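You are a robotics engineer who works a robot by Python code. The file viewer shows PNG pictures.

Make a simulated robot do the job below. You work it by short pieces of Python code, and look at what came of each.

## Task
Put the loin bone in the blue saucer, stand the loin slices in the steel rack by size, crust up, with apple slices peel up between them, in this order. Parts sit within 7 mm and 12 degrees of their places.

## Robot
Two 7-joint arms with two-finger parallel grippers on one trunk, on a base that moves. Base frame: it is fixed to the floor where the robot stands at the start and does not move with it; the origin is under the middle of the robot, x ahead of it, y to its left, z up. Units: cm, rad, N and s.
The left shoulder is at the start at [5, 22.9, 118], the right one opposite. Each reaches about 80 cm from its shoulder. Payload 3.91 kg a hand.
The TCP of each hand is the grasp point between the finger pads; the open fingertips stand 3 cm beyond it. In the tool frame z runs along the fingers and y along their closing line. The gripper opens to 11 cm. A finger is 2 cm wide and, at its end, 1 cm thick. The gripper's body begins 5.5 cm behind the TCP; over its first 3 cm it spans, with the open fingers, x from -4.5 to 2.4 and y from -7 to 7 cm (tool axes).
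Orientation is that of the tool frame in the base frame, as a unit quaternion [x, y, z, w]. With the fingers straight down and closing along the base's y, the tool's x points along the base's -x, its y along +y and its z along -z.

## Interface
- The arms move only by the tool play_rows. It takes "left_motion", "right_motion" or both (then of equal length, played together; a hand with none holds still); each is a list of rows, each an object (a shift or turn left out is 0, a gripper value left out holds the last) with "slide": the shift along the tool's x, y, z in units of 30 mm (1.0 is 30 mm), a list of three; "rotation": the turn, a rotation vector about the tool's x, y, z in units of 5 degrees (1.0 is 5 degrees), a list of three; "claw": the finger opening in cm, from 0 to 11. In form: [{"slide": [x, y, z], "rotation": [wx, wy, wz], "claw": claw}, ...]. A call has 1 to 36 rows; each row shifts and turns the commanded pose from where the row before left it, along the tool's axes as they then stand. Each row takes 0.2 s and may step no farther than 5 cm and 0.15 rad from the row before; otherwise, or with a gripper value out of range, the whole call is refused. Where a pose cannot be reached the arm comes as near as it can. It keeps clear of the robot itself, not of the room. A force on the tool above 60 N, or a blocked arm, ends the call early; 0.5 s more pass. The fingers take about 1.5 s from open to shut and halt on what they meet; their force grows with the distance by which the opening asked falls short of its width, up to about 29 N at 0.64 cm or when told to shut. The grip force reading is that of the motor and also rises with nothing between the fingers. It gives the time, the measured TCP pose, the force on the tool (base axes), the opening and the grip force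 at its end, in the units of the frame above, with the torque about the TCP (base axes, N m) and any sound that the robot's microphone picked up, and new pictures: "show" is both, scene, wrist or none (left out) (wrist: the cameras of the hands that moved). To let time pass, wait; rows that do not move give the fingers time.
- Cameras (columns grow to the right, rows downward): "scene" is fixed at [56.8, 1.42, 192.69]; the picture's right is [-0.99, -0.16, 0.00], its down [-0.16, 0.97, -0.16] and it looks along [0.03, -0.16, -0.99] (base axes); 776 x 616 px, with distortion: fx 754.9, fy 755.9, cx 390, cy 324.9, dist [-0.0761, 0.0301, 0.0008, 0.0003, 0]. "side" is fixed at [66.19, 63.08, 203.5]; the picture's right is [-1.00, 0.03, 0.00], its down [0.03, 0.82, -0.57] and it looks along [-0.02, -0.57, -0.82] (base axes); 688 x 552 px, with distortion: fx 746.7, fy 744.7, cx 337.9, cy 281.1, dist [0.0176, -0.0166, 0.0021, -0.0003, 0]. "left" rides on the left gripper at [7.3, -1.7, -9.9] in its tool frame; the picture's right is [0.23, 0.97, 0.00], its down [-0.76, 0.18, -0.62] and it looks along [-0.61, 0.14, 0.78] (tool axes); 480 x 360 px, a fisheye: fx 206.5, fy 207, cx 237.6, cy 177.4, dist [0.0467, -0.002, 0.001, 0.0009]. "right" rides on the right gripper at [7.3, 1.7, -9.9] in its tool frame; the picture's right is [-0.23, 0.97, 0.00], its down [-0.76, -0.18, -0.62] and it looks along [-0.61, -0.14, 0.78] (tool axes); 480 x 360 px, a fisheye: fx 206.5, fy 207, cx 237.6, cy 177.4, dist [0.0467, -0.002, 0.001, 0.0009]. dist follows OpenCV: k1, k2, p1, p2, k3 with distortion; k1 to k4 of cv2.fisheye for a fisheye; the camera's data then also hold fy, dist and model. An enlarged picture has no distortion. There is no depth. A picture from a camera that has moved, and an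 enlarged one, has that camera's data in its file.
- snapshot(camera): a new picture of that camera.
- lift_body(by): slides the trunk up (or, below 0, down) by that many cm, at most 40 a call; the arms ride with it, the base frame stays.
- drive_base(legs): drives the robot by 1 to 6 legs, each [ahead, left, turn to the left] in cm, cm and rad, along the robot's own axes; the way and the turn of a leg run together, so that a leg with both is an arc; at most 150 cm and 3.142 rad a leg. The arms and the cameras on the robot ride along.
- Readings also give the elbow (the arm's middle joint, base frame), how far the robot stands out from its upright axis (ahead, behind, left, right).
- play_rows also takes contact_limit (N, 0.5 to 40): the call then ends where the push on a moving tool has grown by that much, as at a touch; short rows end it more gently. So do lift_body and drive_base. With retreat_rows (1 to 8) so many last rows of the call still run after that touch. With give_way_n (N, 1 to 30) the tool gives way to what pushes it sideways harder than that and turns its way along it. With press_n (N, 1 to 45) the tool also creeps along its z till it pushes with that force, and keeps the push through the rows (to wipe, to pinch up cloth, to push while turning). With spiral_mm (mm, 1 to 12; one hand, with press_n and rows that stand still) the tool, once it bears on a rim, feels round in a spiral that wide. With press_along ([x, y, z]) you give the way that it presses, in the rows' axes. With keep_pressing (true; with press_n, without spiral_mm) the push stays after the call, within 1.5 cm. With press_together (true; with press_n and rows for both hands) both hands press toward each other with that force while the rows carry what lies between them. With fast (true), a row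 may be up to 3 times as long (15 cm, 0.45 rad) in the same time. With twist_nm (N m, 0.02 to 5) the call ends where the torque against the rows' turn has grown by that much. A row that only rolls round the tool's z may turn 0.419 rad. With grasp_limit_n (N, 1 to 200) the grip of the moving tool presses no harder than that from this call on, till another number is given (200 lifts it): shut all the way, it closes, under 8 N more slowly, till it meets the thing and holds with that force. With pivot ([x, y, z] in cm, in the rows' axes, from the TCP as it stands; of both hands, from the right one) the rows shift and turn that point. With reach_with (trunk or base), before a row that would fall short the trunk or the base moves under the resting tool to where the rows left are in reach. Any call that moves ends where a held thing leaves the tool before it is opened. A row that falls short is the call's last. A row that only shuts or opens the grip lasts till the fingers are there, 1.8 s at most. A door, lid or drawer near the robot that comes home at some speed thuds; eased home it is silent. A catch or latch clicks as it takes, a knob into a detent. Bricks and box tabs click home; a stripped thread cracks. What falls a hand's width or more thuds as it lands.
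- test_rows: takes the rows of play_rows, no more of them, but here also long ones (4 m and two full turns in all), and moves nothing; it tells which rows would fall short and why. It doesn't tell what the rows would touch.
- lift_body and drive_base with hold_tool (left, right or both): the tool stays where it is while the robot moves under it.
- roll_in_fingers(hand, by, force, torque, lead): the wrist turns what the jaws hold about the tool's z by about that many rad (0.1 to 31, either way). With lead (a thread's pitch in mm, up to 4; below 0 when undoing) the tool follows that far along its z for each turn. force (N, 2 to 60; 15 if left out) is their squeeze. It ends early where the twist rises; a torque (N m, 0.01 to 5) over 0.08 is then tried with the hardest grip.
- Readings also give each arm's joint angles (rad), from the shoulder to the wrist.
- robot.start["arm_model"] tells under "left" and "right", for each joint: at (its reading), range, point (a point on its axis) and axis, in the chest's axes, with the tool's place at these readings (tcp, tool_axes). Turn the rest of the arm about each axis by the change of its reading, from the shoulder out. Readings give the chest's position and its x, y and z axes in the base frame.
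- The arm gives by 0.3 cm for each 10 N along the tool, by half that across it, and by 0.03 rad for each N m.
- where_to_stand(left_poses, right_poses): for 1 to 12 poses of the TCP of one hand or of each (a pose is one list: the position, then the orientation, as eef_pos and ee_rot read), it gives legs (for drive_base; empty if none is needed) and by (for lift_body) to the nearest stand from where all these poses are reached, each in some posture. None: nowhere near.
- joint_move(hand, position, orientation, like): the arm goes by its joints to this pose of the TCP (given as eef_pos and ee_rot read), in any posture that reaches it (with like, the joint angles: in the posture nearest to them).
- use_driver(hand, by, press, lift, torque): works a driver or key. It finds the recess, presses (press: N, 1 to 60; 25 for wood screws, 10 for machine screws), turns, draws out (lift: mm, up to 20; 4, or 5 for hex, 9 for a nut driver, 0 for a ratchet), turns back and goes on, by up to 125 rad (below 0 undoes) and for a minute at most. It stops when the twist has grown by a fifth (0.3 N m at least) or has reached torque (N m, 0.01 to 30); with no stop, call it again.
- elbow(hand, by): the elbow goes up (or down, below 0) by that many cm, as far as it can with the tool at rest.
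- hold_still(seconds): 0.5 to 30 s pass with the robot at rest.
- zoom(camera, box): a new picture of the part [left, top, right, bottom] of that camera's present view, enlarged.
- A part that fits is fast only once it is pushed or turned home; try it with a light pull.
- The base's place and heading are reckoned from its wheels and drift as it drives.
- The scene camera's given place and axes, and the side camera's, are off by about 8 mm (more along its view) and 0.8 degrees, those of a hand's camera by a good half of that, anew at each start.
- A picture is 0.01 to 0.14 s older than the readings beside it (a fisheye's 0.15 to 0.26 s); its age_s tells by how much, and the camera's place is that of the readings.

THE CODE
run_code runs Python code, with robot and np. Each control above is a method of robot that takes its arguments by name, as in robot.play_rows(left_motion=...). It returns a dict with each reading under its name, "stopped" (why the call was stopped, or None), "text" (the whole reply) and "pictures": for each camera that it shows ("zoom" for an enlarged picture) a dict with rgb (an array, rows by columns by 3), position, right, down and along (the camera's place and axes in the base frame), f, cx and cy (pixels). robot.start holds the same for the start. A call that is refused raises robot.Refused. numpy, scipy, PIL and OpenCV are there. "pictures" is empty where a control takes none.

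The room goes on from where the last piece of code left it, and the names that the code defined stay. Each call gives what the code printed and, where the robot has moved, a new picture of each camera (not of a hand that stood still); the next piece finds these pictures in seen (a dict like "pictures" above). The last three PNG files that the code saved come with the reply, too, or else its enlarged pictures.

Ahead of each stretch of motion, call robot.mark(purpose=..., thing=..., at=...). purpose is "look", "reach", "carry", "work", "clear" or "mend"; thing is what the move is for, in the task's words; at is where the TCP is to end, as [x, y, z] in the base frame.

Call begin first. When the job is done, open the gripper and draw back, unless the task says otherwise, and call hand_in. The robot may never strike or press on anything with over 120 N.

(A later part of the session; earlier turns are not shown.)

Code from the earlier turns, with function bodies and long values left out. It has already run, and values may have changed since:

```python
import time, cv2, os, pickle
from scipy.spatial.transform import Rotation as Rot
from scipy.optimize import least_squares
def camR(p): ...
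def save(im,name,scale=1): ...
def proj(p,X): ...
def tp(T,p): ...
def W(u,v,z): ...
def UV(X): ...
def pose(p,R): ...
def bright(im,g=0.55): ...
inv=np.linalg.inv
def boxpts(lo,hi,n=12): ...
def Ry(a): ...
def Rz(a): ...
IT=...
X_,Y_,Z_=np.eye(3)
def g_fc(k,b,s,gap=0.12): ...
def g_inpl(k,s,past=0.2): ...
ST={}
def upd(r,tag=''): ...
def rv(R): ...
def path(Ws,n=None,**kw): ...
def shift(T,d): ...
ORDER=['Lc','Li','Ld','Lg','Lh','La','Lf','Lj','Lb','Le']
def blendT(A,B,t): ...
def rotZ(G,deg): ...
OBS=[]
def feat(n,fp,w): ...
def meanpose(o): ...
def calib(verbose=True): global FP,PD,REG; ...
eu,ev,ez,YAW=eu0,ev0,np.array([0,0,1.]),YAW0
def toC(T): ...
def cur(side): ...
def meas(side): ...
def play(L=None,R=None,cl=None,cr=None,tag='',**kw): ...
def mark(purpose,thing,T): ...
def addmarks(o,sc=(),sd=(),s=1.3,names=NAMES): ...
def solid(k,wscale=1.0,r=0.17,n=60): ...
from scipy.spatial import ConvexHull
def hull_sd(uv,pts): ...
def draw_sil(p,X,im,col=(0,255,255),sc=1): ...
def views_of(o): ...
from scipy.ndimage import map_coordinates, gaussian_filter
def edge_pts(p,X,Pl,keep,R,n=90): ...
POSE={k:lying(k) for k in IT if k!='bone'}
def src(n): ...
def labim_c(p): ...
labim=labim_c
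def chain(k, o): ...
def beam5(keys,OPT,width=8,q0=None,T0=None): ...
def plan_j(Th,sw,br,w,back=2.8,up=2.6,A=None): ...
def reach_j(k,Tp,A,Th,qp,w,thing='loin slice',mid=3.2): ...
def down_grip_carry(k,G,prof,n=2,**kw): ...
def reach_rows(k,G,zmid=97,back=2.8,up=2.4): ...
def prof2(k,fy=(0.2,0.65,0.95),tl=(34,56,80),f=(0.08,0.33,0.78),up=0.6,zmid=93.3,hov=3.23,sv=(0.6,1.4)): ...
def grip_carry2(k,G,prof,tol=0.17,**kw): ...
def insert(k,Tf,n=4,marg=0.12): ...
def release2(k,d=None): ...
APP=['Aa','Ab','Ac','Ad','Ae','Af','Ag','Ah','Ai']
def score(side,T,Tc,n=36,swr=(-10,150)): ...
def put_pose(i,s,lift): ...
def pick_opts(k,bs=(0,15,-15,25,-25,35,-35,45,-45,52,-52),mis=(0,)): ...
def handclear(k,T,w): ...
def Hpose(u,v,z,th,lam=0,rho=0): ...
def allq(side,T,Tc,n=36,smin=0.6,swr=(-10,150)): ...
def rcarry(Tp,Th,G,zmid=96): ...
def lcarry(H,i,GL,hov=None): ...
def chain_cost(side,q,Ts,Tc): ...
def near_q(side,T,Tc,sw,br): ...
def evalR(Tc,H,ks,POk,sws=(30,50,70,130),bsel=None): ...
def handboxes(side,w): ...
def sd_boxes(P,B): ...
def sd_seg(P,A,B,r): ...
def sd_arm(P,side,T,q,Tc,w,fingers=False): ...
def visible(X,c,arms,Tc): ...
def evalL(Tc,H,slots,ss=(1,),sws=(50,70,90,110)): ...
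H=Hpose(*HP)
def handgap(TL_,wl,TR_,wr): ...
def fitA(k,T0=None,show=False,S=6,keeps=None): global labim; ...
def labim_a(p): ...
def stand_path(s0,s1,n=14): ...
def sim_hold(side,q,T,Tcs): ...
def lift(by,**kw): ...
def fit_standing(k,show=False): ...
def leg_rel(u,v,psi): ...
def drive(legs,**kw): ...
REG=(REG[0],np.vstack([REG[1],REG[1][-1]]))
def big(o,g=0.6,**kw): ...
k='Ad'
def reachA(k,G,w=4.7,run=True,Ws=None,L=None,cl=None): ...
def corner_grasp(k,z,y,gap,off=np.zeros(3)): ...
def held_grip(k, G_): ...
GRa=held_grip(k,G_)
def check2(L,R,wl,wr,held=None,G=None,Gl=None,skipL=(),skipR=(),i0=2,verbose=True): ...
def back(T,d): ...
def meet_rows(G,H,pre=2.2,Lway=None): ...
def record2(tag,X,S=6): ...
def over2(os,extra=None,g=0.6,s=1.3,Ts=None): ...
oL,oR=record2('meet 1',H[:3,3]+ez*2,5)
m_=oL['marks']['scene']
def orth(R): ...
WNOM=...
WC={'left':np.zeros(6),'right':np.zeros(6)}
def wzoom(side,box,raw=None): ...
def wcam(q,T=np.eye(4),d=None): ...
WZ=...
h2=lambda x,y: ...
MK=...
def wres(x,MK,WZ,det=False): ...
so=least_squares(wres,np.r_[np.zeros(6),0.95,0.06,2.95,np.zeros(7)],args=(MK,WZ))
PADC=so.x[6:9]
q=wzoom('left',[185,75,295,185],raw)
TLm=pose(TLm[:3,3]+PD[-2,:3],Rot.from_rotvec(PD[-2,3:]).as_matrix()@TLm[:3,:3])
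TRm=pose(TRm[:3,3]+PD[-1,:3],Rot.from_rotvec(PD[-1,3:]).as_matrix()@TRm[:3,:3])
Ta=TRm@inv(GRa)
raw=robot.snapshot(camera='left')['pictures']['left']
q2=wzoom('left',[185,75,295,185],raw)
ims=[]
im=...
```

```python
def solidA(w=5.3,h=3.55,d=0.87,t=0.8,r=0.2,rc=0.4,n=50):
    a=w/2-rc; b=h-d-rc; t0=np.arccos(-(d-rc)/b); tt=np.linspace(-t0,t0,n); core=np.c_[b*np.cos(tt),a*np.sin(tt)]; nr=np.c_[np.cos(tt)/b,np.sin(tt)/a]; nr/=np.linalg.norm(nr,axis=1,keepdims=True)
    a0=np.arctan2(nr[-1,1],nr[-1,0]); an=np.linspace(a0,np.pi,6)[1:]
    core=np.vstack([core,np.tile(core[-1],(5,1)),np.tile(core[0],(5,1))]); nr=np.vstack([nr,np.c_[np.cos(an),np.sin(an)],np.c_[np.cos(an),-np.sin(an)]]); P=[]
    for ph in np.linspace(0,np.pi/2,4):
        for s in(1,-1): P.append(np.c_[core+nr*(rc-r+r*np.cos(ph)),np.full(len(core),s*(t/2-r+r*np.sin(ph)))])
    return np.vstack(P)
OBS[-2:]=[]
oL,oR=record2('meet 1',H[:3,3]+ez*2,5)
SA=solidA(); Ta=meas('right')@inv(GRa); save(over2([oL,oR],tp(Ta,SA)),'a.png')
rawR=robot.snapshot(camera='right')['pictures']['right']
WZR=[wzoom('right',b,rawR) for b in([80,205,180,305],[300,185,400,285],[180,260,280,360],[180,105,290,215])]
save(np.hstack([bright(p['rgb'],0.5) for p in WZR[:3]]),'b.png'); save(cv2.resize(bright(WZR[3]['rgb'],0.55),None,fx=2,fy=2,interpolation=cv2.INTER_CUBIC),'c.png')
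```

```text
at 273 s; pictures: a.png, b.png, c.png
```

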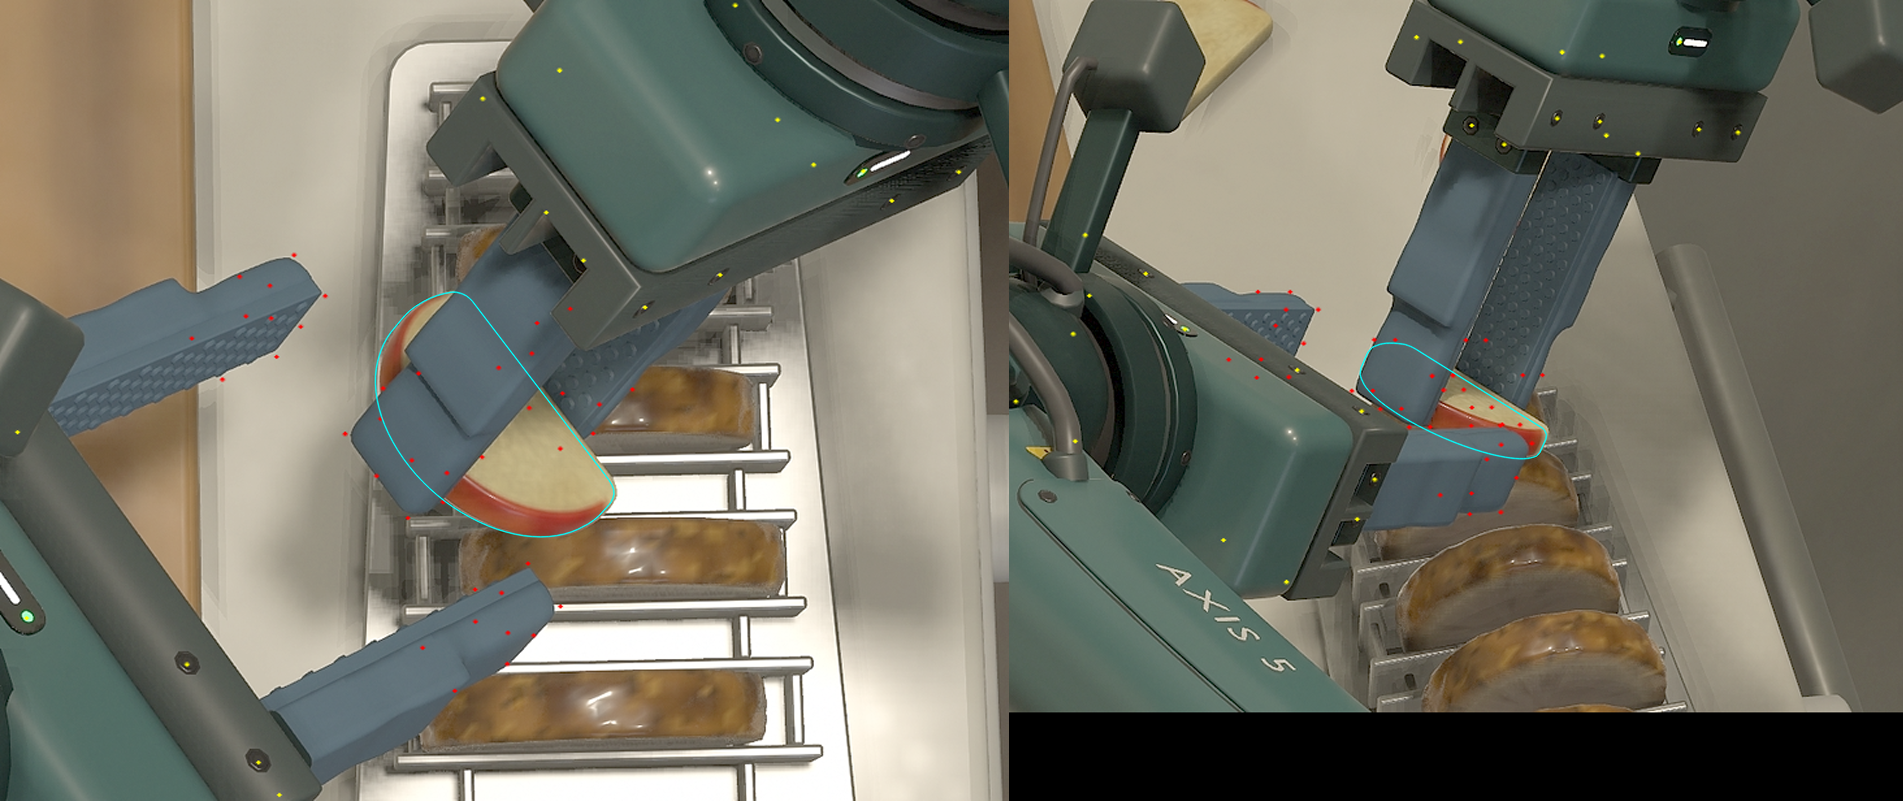

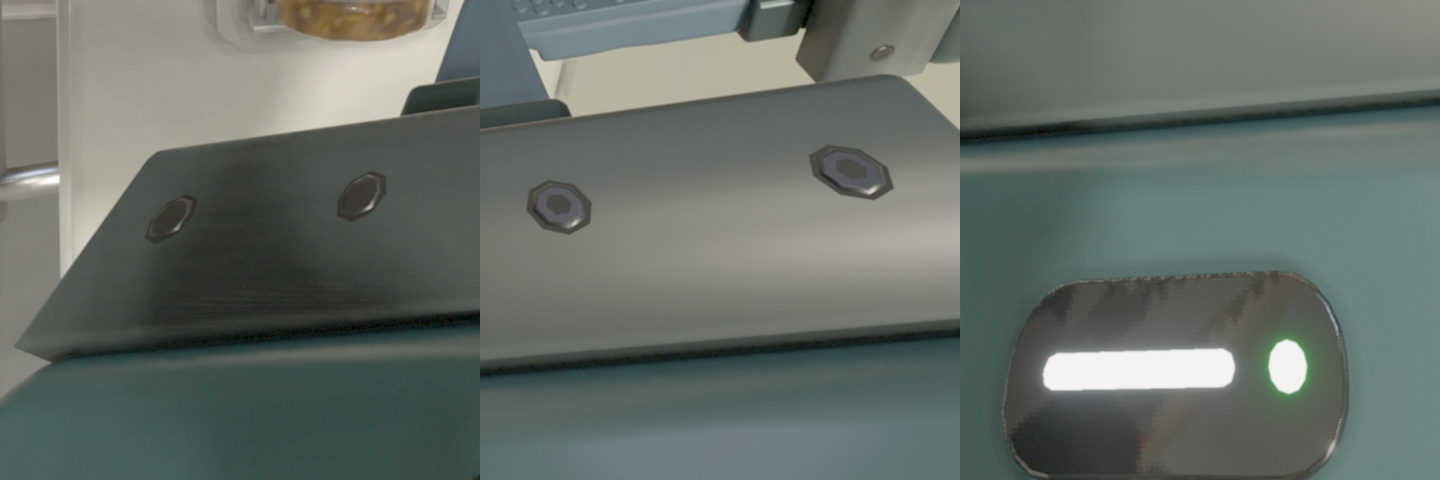

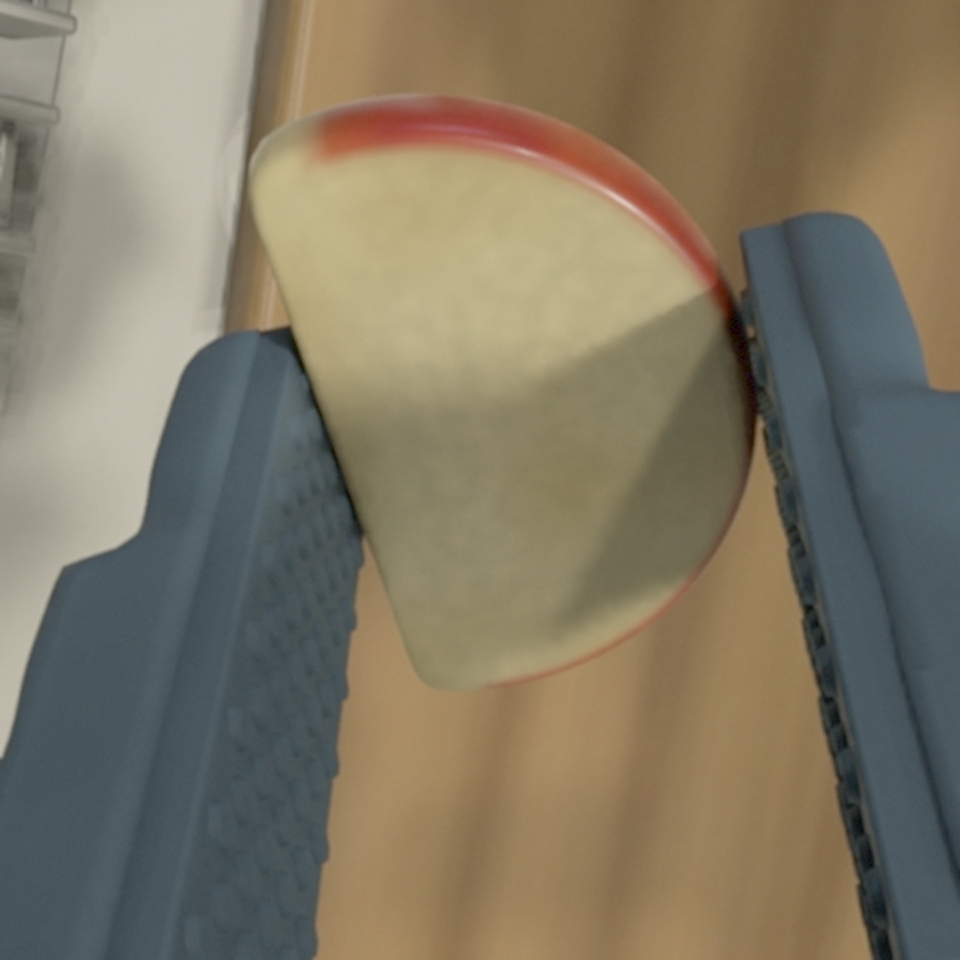

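```python
MKR=[(0,'b-',(171,218)),(0,'a-',(361,195)),(1,'a+',(79,206)),(1,'b+',(371,171)),(2,'led',(327,366)),(3,(1,1),h2(741,232))]
fpd=so.x[9:16].copy()
def wresR(d): return wres(np.r_[d,PADC,fpd],MKR,WZR)[:18]
so2=least_squares(wresR,np.zeros(6)); WC['right']=so2.x; print(so2.x.round(3),wres(np.r_[so2.x,PADC,fpd],MKR,WZR,True))
def ray_hit(P,C,T,B,marg=0.06):
    # does the segment from each point P to the camera C pass a box of B (hand frame T)?
    Ti=inv(T); p=tp(Ti,P); c=tp(Ti,C)[0]; d=c-p; d[np.abs(d)<1e-9]=1e-9
    t1=(B[None,:,0]-marg-p[:,None])/d[:,None]; t2=(B[None,:,1]+marg-p[:,None])/d[:,None]; tn=np.minimum(t1,t2).max(2); tf=np.maximum(t1,t2).min(2)
    return ((tn<tf)&(tf>0.002)&(tn<0.7)).any(1)
def labim_w(p):
    if '_labw' not in p:
        f=np.log(p['rgb'].astype(np.float32)+6); p['_labw']=np.stack([gaussian_filter(a,0.8) for a in (0.6*f.mean(2),f[...,0]-f[...,2],f[...,0]-f[...,1])],-1)
    return p['_labw']
def fit_multi(T0,views,hands,sig,wts=None,shape=None,ssig=None,Rs=(10,6,4),extra_occ=None,verbose=True,show='a.png'):
    """T0 apple pose; perturbation in the apple's own axes (crest, long, normal; rotations about them)"""
    global labim
    labim=labim_w
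    try:
        sh0=np.array(SHAPE if shape is None else shape,float); ns=0 if ssig is None else len(sh0); d=np.zeros(6+ns); Sg=np.r_[sig,ssig if ns else []]; wts=wts or [1]*len(views)
        Tof_=lambda d:T0@pose(d[:3],Rot.from_rotvec(d[3:6]).as_matrix()); P0=solidA(*sh0); loc=lambda d:solidA(*(sh0+d[6:])) if ns else P0
        for R in Rs:
            T=Tof_(d); E=[]
            for p in views:
                def keep(Pl,p=p):
                    X=tp(T,Pl); ok=np.ones(len(X),bool)
                    for s,Th,w in hands:
                        B,F=handboxes(s,w+0.1); ok&=~ray_hit(X,p['position'],Th,np.vstack([B[:4],F]) if p.get('side')==s else np.vstack([B,F]))
                    return ok&(extra_occ(X,p) if extra_occ else True)
                E.append(edge_pts(p,tp(T,loc(d)),loc(d),keep,R if 'side' in p else max(3,R*0.6)))
            def raw(d):
                X=tp(Tof_(d),loc(d)); return np.concatenate([hull_sd(proj(p,X),e)*w for p,e,w in zip(views,E,wts) if len(e)])
            def f(d): r_=raw(d)/1.5; return np.r_[np.sign(r_)*np.sqrt(np.log1p(r_**2)),d/Sg]
            d=least_squares(f,d,x_scale=np.r_[1,1,1,.2,.2,.2,[1]*ns]).x
        T=Tof_(d)
        if verbose: print('  shift',d[:3].round(2),'turn',np.degrees(d[3:6]).round(1),'n',[len(e) for e in E],'inl %.2f'%(abs(raw(d))<1.5).mean(),(sh0+d[6:]).round(2) if ns else '')
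        if show:
            ims=[]
            for p,e in zip(views,E):
                uv=proj(p,tp(T,loc(d))); c=(uv.min(0)+uv.max(0))/2; hw=(uv.max(0)-uv.min(0)).max()/2*1.35; s=240/hw; M=np.array([[s,0,240-s*c[0]],[0,s,240-s*c[1]]])
                im=cv2.warpAffine(bright(p['rgb'],0.6),M,(480,480),flags=cv2.INTER_CUBIC); h=uv[ConvexHull(uv).vertices]*s+M[:,2]; cv2.polylines(im,[np.round(h*16).astype(np.int32)],True,(0,255,255),1,cv2.LINE_AA,4)
                for x in e: cv2.circle(im,tuple(np.round((x*s+M[:,2])*16).astype(int)),22,(255,0,255),-1,cv2.LINE_AA,4)
                ims.append(im)
            save(np.hstack(ims),show)
        return T
    finally: labim=labim_c
SHAPE=[5.3,3.55,0.87,0.8,0.2,0.4]
TRm=toC(meanpose(oR)); TLm=toC(meanpose(oL)); hands=[('left',TLm,oL['w']),('right',TRm,oR['w'])]
V=[wcam(WZR[3],TRm),wcam(q2,TLm),*views_of(oL)]
Ta=fit_multi(TRm@inv(GRa),V,hands,(.1,.2,.1,.02,.02,.02),wts=[1,0.5,1,1],ssig=(.1,.1,.1,.03,.05,.1))
print((inv(TLm)@Ta).round(3))
```

```text
[-0.248 -0.275  0.625  0.01  -0.004 -0.003] [-0.4 -0.2  0.5 -0.1 -1.2 -0.4 -0.4 -0.5  0.6  0.7  1.   0.2]
  shift [-0.07  0.02  0.13] turn [-0.1  1.4  0. ] n [90, 52, 54, 28] inl 0.93 [5.24 3.42 0.76 0.82 0.17 0.33]
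[[-0.023 -0.     1.     0.05 ]
 [-0.005  1.     0.     0.039]
 [-1.    -0.005 -0.023  6.128]
 [ 0.     0.     0.     1.   ]]
at 273 s; pictures: a.png
```

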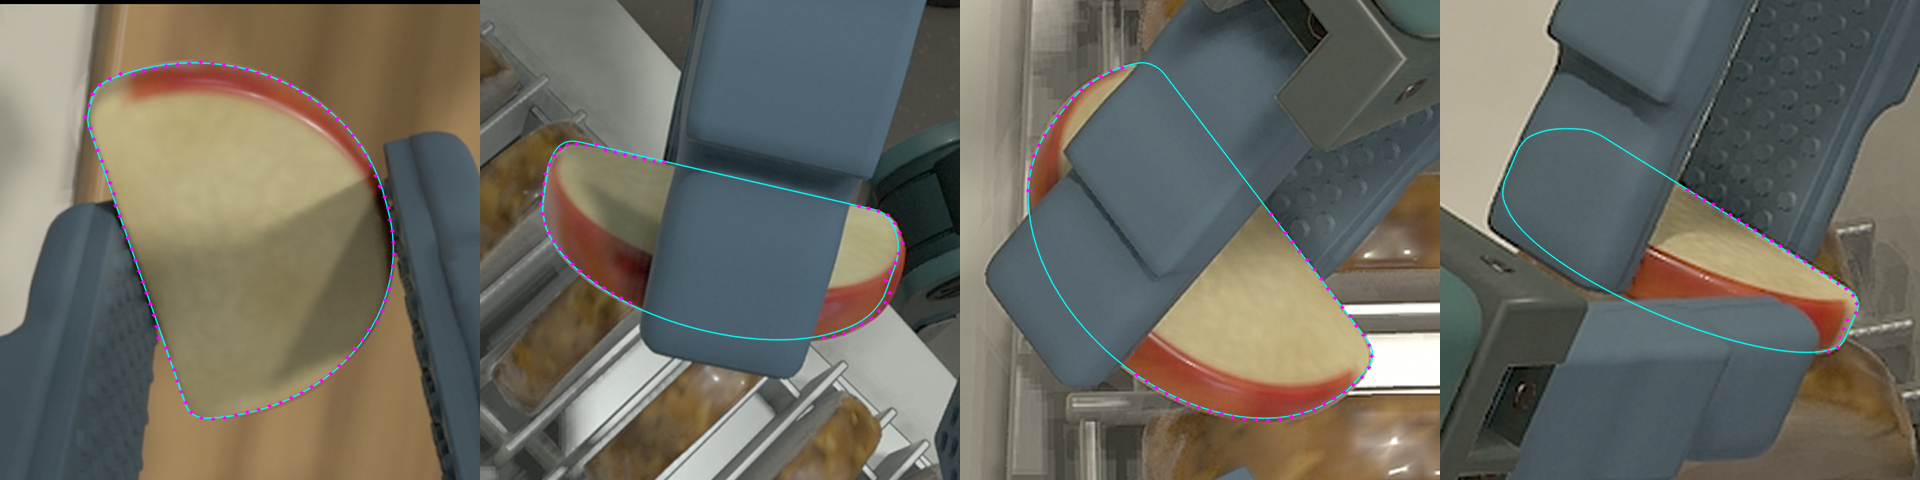

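```python
SHAPE=[5.24,3.43,0.76,0.81,0.17,0.33]; SA=solidA(*SHAPE)
for kk in APP:
    IT[kk].update(w=5.24,h=3.43,d=0.76); POSE[kk]=shift(POSE[kk]@pose(X_*-0.07,np.eye(3)),ez*0.1)
ZT=84.7; ZF=85.13; ZD=87.46
for kk in ORDER: POSE[kk][2,3]=ZF+IT[kk]['d']
GL=g_inpl('Aa',1,0.06)
Ta=Ta@pose([0,0,0],Ry(np.radians(-0.7)))
Tt=cur('left')@inv(TLm)@Ta@GL; T0=cur('left'); L=[blendT(T0,Tt,t) for t in(0.25,0.6,0.88,1,1)]
if check2(L,None,6.4,3.45,k,None,None,i0=0):
    mark('reach','apple slice',Tt); r=play(L=L,tag='approach')
BOXL=[190,95,290,195]
def left_view(Tal,sig=(.07,.2,.2,.01,.01,.01),other=True,box=None,show='b.png',**kw):
    # Tal: apple pose in the left tool frame
    q=wzoom('left',box or BOXL); hands=[('left',np.eye(4),ST['left_width'])]
    if other: hands.append(('right',inv(meas('left'))@meas('right'),ST['right_width']))
    T=fit_multi(Tal,[wcam(q)],hands,sig,Rs=(14,8,4),show=show,**kw); e=T@GL
    print('  in left hand: off-plane %.2f along %.2f past %.2f'%(T[0,3],T[1,3],3-T[2,3]),'tilt',np.degrees(rv(e[:3,:3])).round(1)); return T
Tal=left_view(inv(meas('left'))@Ta)
```

```text
left n 5 step [1.12 0.  ] err 0.0 lim j6 0.51 room 20.5 dq 0.02 sw 82 [ 1.3   0.25 -1.49  0.99 -0.92  1.45 -1.45] [('La', 8.87, 3), ('Lf', 9.22, 4), ('Lh', 9.29, 4)]
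   hands [2.2 2.2 2.2 2.2 2.2] min 2.2 arms 4.5 every row is in reach
  approach left at [ 54.91 -18.06 102.29] err [-0.03 -0.09 -0.14] [-0.22 -0.05  0.31] F [-0.8  0.8 -0.5] w 6.37 gf 0.1 q [ 1.31  0.24 -1.51  0.98 -0.9   1.44 -1.46] sw 83
    t 274.2 stopped None chest z 127.27 []
  shift [-0.02  0.01 -0.05] turn [0.3 0.1 0.1] n [49] inl 0.82 
  in left hand: off-plane 0.15 along 0.09 past 0.15 tilt [-0.2  0.1 -0.4]
at 274 s; pictures: scene, left, side, b.png
```

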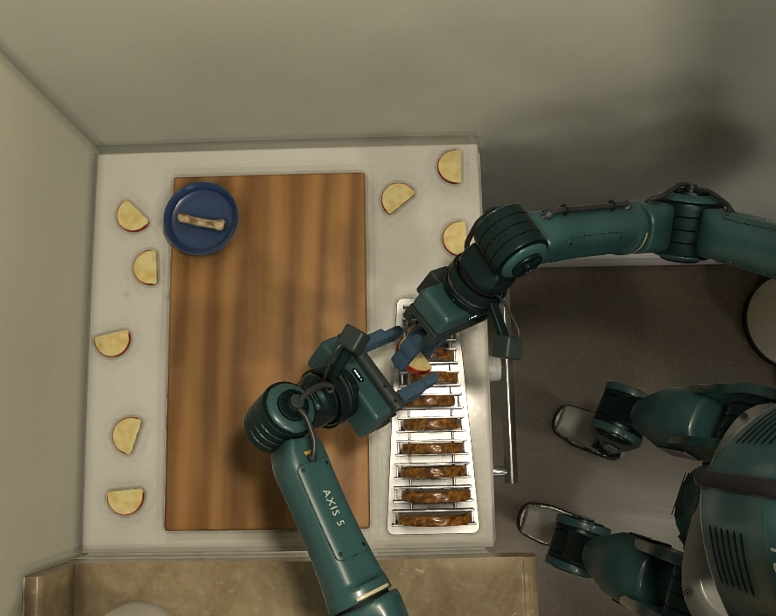

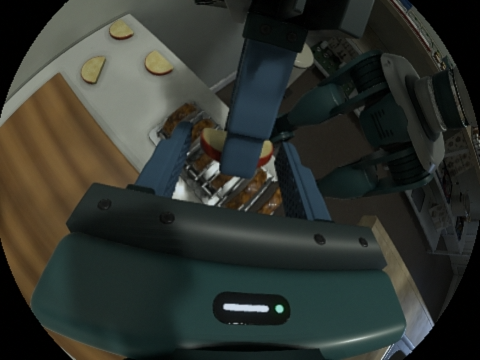

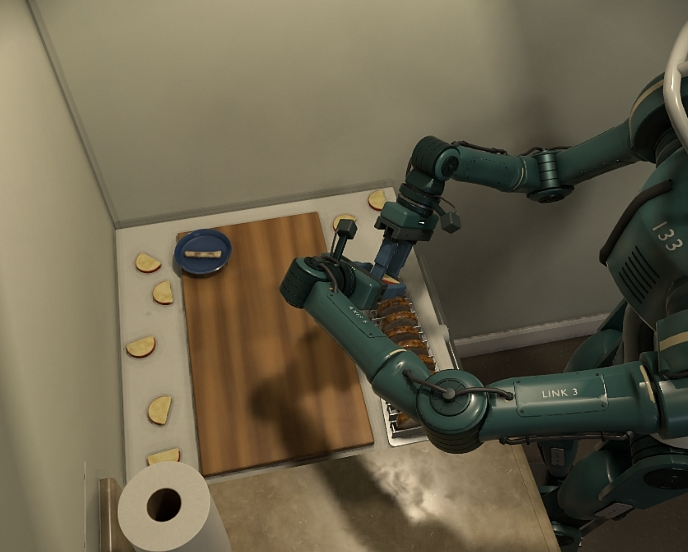

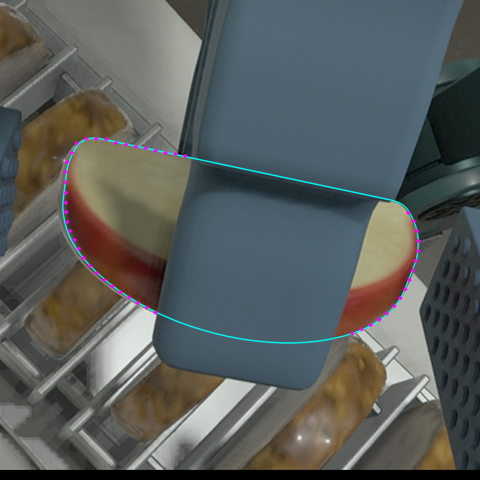

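```python
def trimL(Tal,gain=0.9):
    T0=cur('left'); d=Tal[:3,3]-inv(GL)[:3,3]; T=shift(T0,T0[:3,:3]@d*gain); Tw=meas('left')@Tal
    play(L=[T,T],tag='trim'); return left_view(inv(meas('left'))@Tw)
Tal=trimL(Tal)
if abs(Tal[0,3])<0.1 and -0.1<3-Tal[2,3]<0.25:
    play(L=[cur('left')],cl=0,tag='left grip',grasp_limit_n=7)
    Tal=left_view(Tal); print(ST['right_width'],ST['right_finger_force'],ST['right_contact_force'])
```

```text
trim left at [ 54.7  -18.07 102.52] err [-0.18 -0.13 -0.07] [-0.25 -0.02  0.23] F [-0.7  1.1  0.2] w 6.37 gf 0.0 q [ 1.31  0.25 -1.51  0.99 -0.9   1.43 -1.45] sw 83
    t 274.7 stopped None chest z 127.27 []
  shift [0.06 0.14 0.32] turn [-0.1  0.3 -0.1] n [50] inl 0.88 
  in left hand: off-plane 0.19 along 0.08 past 0.20 tilt [-0.3  0.4 -0.4]
at 275 s; pictures: scene, side, b.png
```

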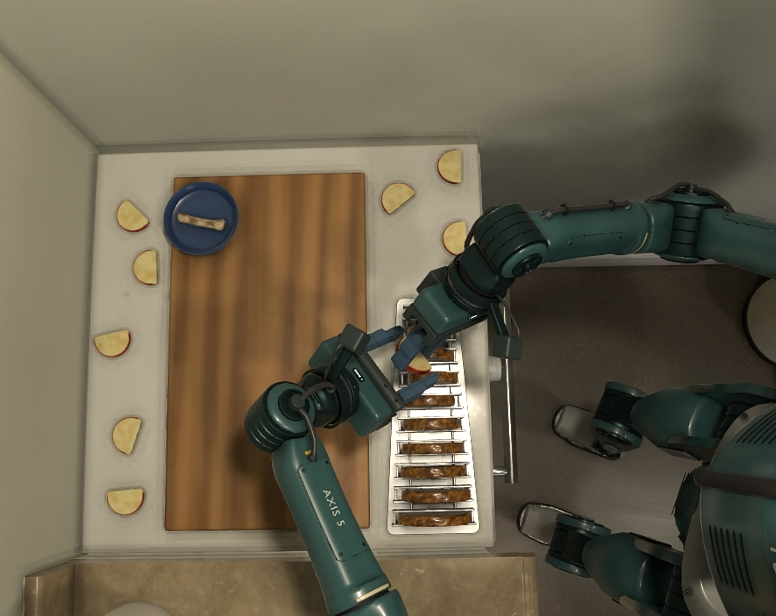

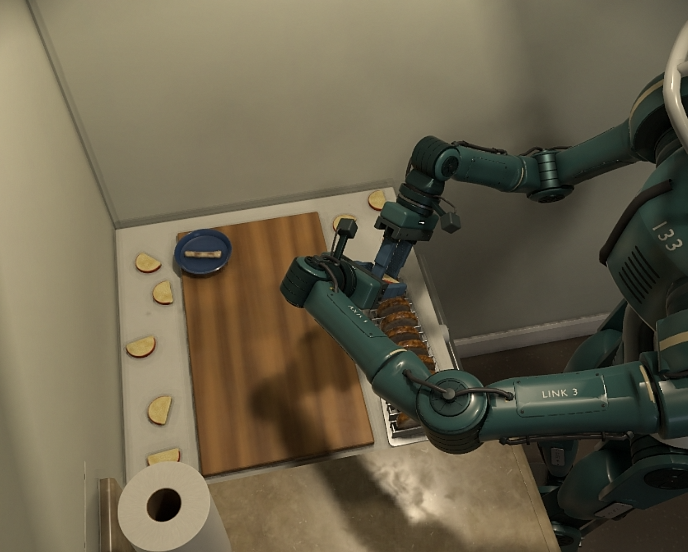

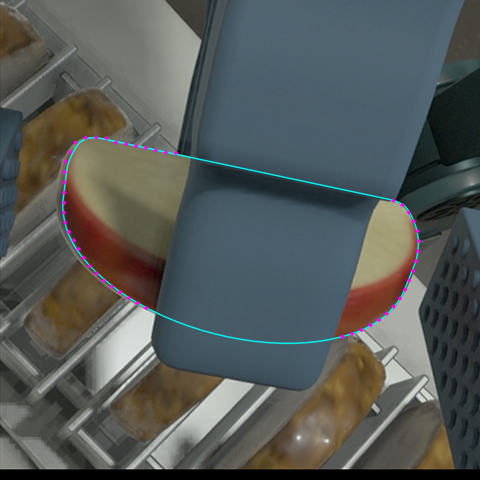

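```python
r=robot.hold_still(seconds=0.5); upd(r)
import inspect
Tal=left_view(np.linalg.inv(meas('left'))@Ta)
```

```text
  shift [0.05 0.04 0.08] turn [ 0.2  0.3 -0. ] n [49] inl 0.86 
  in left hand: off-plane 0.03 along -0.01 past 0.18 tilt [-0.4  0.2 -0.3]
at 275 s; pictures: scene, side, b.png
```

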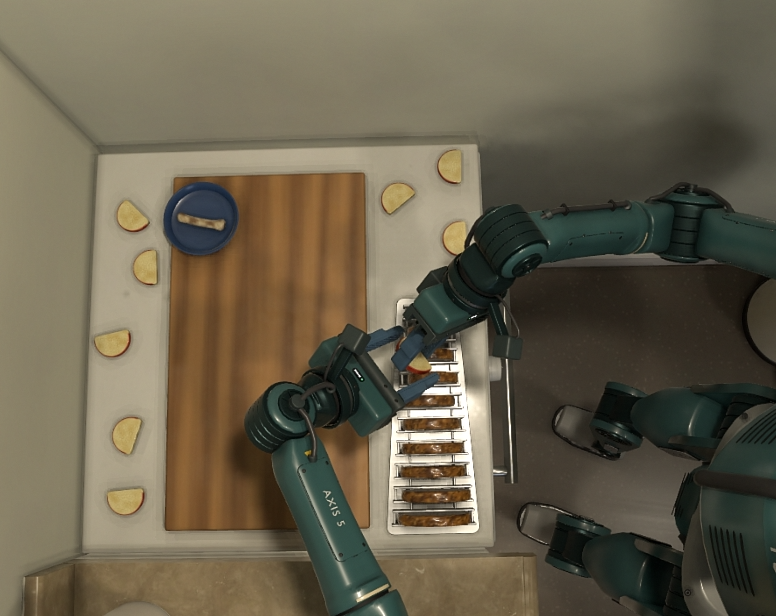

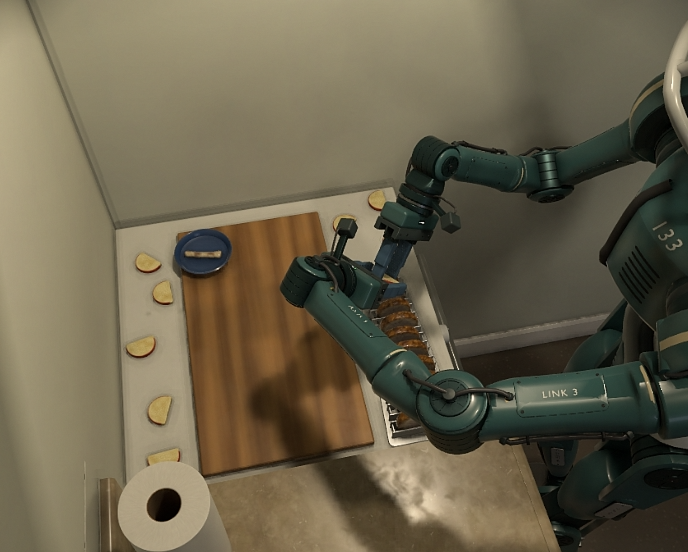

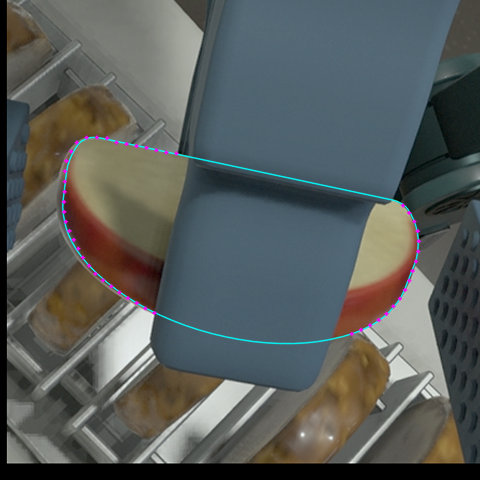

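```python
mark('reach','apple slice',cur('left'))
r=play(L=[cur('left')],cl=0,grasp_limit_n=7,tag='left close')
print(ST['left_contact_force'],ST['right_contact_force'],ST['right_width'])
upd(robot.hold_still(seconds=0.5))
print(ST['left_width'],ST['left_finger_force'],ST['left_contact_force'],ST['right_contact_force'],ST['right_width'])
Tal=left_view(Tal)
```

```text
left close left at [ 54.75 -18.07 102.51] err [-0.13 -0.14 -0.08] [-0.24 -0.02  0.29] F [0.5 0.2 0.7] w 5.18 gf 4.9 q [ 1.31  0.25 -1.51  0.99 -0.9   1.43 -1.45] sw 83
    t 276.4 stopped None chest z 127.27 []
[0.5, 0.3, 0.7] [0.2, 0.6, -0.8] 3.41
5.17 4.9 [0.4, -0.8, -0.3] [-0.8, 0.4, -0.2] 3.41
  shift [-0.02  0.05  0.01] turn [-0.8 -0.3 -0. ] n [46] inl 0.91 
  in left hand: off-plane 0.04 along 0.04 past 0.16 tilt [-0.4 -0.1  0.5]
at 277 s; pictures: scene, left, side, b.png
```

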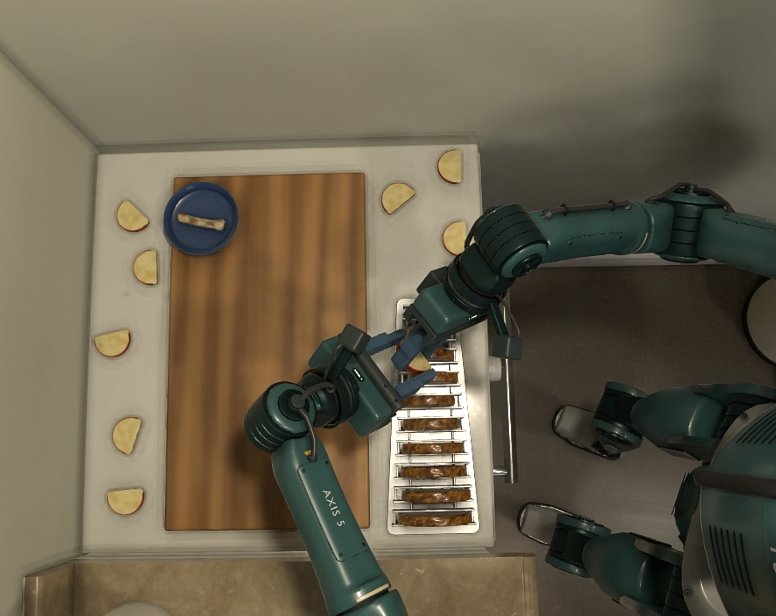

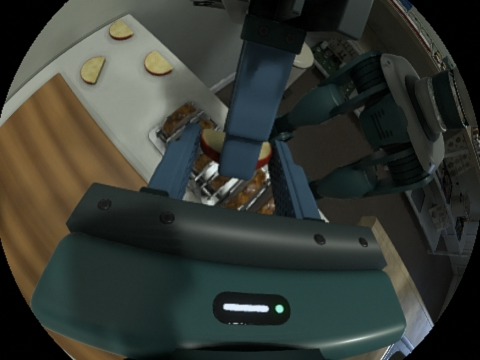

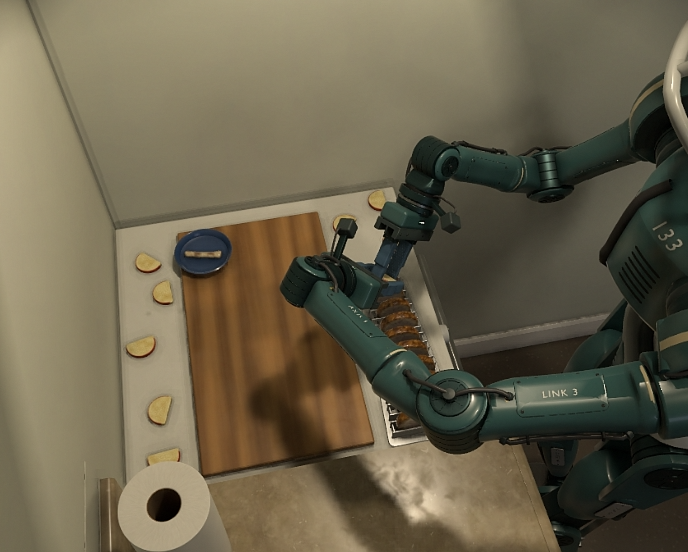

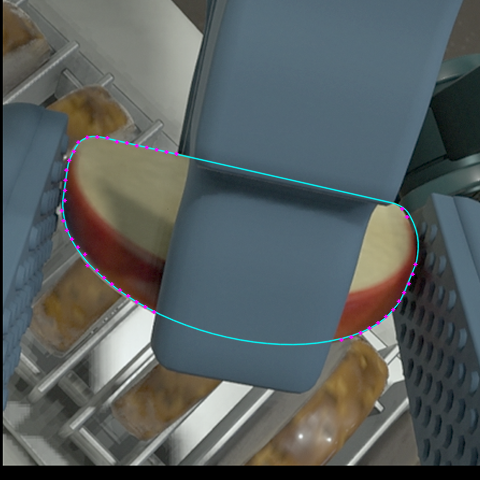

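```python
print({k:UV(POSE[k][:3,3]).round(2) for k in APP})
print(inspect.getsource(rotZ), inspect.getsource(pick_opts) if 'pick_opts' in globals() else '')
for kk in ('Aa','Ab','Ac'): POSE[kk]=fitA(kk)
def reach_ways(kk,G_,T0=None,out=4.0):
    T0=cur('right') if T0 is None else T0; Tp=shift(POSE[kk]@G_,ez*0.9); B=back(T0,out)
    M=blendT(B,Tp,0.8); M[:3,3]=B[:3,3]*0.25+Tp[:3,3]*0.75; M[2,3]=max(M[2,3],Tp[2,3]+7)
    return [T0,(back(T0,out*0.5),0.7),B,M,shift(Tp,ez*2.5),(Tp,0.5)]
GLa=inv(Tal)
for kk,b,s in (('Ab',0,1),('Ab',0,-1),('Aa',15,1),('Ac',0,1)):
    G_=g_fc(kk,b,s,0.13); R=path(reach_ways(kk,G_)); Lw=lcarry(meas('left')@Tal,0,GLa); L=[cur('left')]*4+path([cur('left')]+Lw[1:3])
    print(kk,b,s); print(check2(L,R,5.2,4.7,held='Ad',Gl=GLa))
```

```text
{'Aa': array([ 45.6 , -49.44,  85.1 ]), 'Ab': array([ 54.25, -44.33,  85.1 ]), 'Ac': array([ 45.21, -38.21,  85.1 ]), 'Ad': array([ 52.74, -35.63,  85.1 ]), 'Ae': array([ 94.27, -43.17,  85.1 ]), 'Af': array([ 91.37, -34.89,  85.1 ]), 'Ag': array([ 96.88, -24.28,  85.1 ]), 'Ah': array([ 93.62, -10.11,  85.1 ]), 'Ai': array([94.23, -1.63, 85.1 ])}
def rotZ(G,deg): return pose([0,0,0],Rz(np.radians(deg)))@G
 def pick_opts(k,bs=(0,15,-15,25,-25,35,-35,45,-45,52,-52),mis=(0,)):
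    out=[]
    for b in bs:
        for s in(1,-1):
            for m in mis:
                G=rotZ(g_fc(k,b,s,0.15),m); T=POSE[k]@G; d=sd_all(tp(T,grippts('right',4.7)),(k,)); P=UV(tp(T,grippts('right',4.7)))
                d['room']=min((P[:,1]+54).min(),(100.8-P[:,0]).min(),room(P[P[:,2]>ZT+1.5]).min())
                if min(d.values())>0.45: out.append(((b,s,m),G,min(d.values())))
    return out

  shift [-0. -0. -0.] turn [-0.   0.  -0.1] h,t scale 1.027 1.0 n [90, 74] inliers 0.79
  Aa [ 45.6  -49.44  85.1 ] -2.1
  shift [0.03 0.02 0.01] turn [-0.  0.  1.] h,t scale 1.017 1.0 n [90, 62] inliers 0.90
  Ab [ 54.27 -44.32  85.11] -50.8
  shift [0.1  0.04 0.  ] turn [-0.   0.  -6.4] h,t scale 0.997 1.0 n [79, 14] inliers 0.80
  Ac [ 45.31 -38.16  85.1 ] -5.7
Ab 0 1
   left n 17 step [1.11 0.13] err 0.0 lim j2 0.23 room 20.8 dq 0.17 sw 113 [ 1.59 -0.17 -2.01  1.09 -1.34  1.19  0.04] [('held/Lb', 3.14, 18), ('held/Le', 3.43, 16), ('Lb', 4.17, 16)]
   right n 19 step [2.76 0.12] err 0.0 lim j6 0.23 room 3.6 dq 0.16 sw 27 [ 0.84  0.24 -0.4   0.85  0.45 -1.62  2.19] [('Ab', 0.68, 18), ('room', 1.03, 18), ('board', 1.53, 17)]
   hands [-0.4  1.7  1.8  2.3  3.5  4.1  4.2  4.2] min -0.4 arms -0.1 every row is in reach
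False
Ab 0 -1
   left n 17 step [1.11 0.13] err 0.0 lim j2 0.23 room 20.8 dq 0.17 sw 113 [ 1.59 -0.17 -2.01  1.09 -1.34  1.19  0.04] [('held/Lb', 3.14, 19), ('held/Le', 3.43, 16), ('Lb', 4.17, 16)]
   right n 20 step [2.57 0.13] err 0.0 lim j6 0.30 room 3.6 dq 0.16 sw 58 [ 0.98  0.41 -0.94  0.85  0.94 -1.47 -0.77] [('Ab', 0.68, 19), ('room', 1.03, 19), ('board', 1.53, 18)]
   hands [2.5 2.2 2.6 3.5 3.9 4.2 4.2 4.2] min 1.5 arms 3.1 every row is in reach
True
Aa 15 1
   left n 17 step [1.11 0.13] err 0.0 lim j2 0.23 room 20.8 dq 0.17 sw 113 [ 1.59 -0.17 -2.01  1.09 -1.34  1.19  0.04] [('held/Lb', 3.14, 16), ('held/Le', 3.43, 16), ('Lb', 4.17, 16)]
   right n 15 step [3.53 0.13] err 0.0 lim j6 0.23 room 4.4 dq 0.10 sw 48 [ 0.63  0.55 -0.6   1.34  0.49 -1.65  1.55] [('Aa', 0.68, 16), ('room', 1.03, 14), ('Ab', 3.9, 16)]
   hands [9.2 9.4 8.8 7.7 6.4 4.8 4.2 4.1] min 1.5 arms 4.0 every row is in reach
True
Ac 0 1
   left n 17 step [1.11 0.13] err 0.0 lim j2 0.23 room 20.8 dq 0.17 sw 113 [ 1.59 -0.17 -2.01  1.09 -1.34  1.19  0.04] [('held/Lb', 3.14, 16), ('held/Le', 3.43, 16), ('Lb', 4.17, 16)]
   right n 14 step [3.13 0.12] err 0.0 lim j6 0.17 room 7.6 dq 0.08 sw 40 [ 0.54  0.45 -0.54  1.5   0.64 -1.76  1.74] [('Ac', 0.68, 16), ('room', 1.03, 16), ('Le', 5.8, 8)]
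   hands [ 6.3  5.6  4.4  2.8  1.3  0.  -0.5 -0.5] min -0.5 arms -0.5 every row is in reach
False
at 277 s; pictures: scene, side, 585_zoom.png, 586_zoom.png, 587_zoom.png
```

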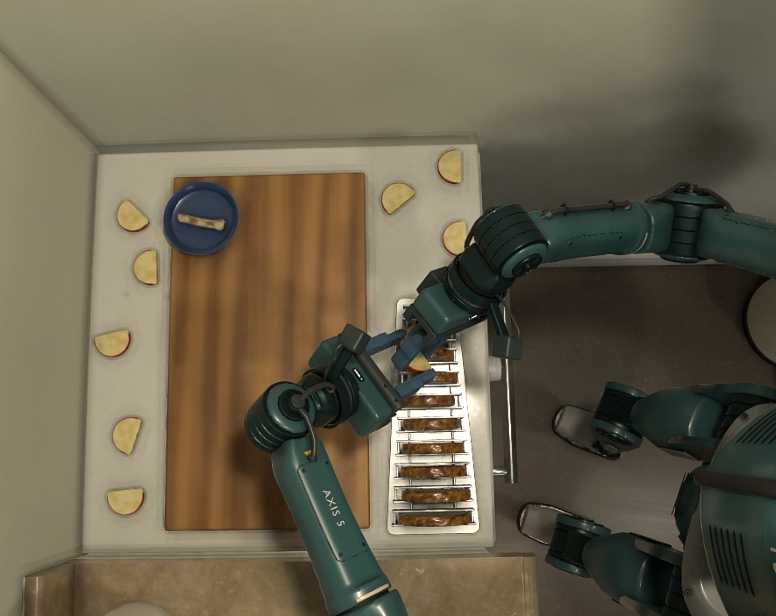

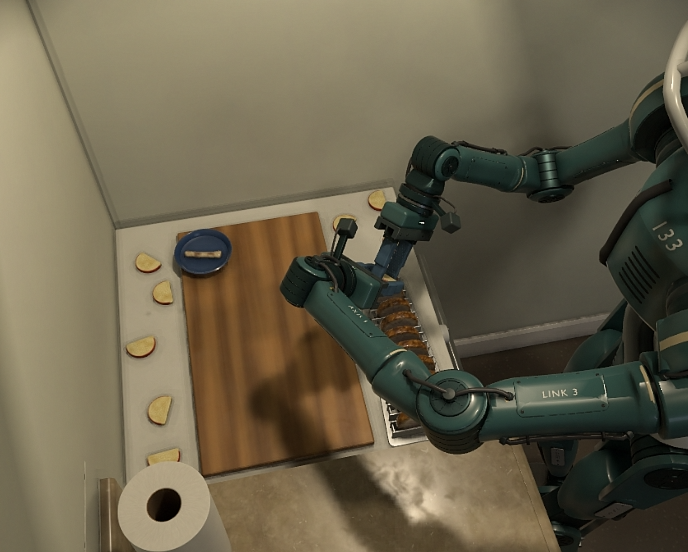

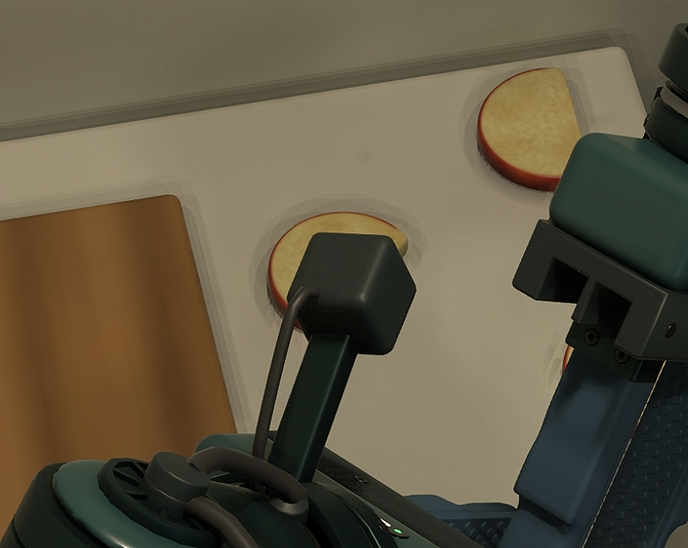

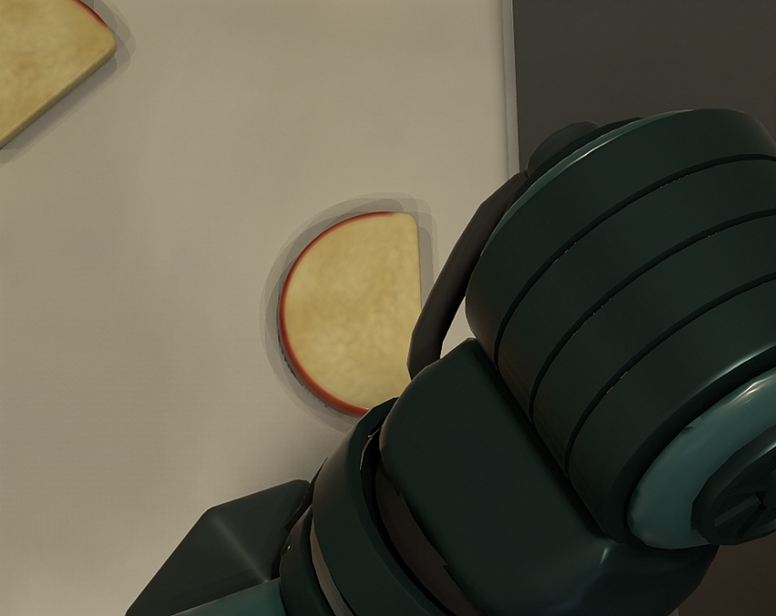

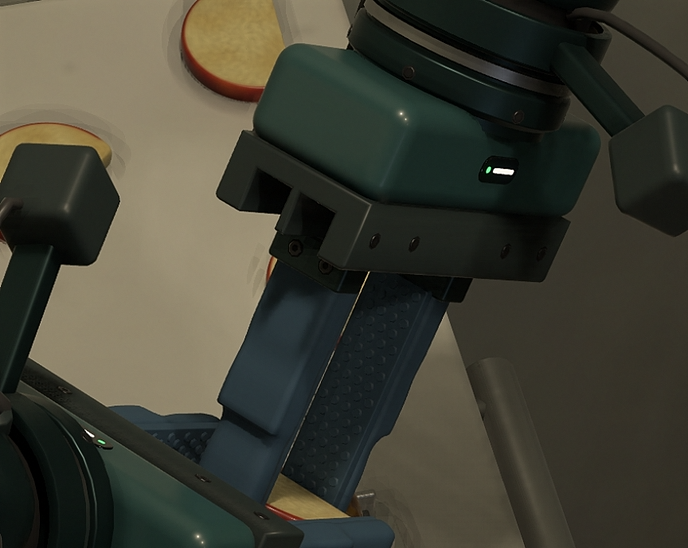

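```python
POSE['Ac']=pose([*W(45.21,-38.21,85.1)[:2],POSE['Ac'][2,3]],Rz(YAW+np.radians(0.7)))
kn='Aa'; Gn=g_fc(kn,15,1,0.13); i=0
R=path(reach_ways(kn,Gn)); Lw=lcarry(meas('left')@Tal,i,GLa,hov=6.5); L=[cur('left')]*4+path([cur('left')]+Lw[1:2]+[(Lw[2],0.8)])
L=L+[L[-1]]*(max(len(R),len(L))-len(L)+2)
print('gap at bottom',handgap(Lw[3],5.2,R[-1],4.7))
if check2(L,R,5.2,4.7,held='Ad',Gl=GLa):
    mark('clear','apple slice',R[3]); r=play(R=[cur('right')],cr=4.7,tag='right open'); print(ST['left_width'],ST['left_finger_force'])
    if ST['left_width']>5.0 and not r['stopped']:
        mark('carry','apple slice',L[-1]); r=play(L=L,R=R,tag='carry')
        Tal=left_view(Tal,other=False)
```

```text
gap at bottom 2.4508583464201017
   left n 20 step [1.1  0.12] err 0.0 lim j2 0.22 room 20.8 dq 0.17 sw 112 [ 1.55 -0.18 -2.03  1.06 -1.36  1.17  0.04] [('held/Lb', 1.2, 17), ('held/Le', 1.48, 19), ('Lb', 2.36, 19)]
   right n 15 step [3.53 0.13] err 0.0 lim j6 0.23 room 4.4 dq 0.10 sw 48 [ 0.63  0.55 -0.6   1.34  0.49 -1.65  1.55] [('Aa', 0.68, 19), ('room', 1.03, 14), ('Ab', 3.9, 19)]
   hands [8.4 7.1 5.9 5.1 4.6 4.6 4.6 4.6] min 1.5 arms 4.0 every row is in reach
  right open right at [ 52.17 -20.02 103.26] err [-0.04 -0.03  0.06] [0.29 0.16 0.03] F [ 0.8 -0.1  0.4] w 4.72 gf 0.0 q [ 0.51  0.3  -0.48  1.9   0.91 -1.5   1.38] sw 28
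    t 277.7 stopped None chest z 127.27 []
5.09 6.4
  carry left at [ 50.38 -25.38  95.2 ] err [-0.16 -0.13 -0.03] [0.02 0.18 0.15] F [ 0.3  0.5 -0.4] w 5.09 gf 5.7 q [ 1.55 -0.19 -2.03  1.04 -1.35  1.17  0.03] sw 113
  carry right at [ 46.59 -49.09  88.89] err [ 0.03  0.17 -0.  ] [ 0.16 -0.12  0.26] F [-0.9 -0.1 -0.1] w 4.72 gf 0.1 q [ 0.63  0.53 -0.58  1.33  0.48 -1.66  1.53] sw 46
    t 281.8 stopped None chest z 127.19 []
  shift [-0.09 -0.05 -0.04] turn [0.4 1.5 0.6] n [78] inl 0.81 
  in left hand: off-plane 0.00 along -0.00 past 0.07 tilt [0.2 1.4 0.1]
at 282 s; pictures: scene, right, left, side, b.png
```

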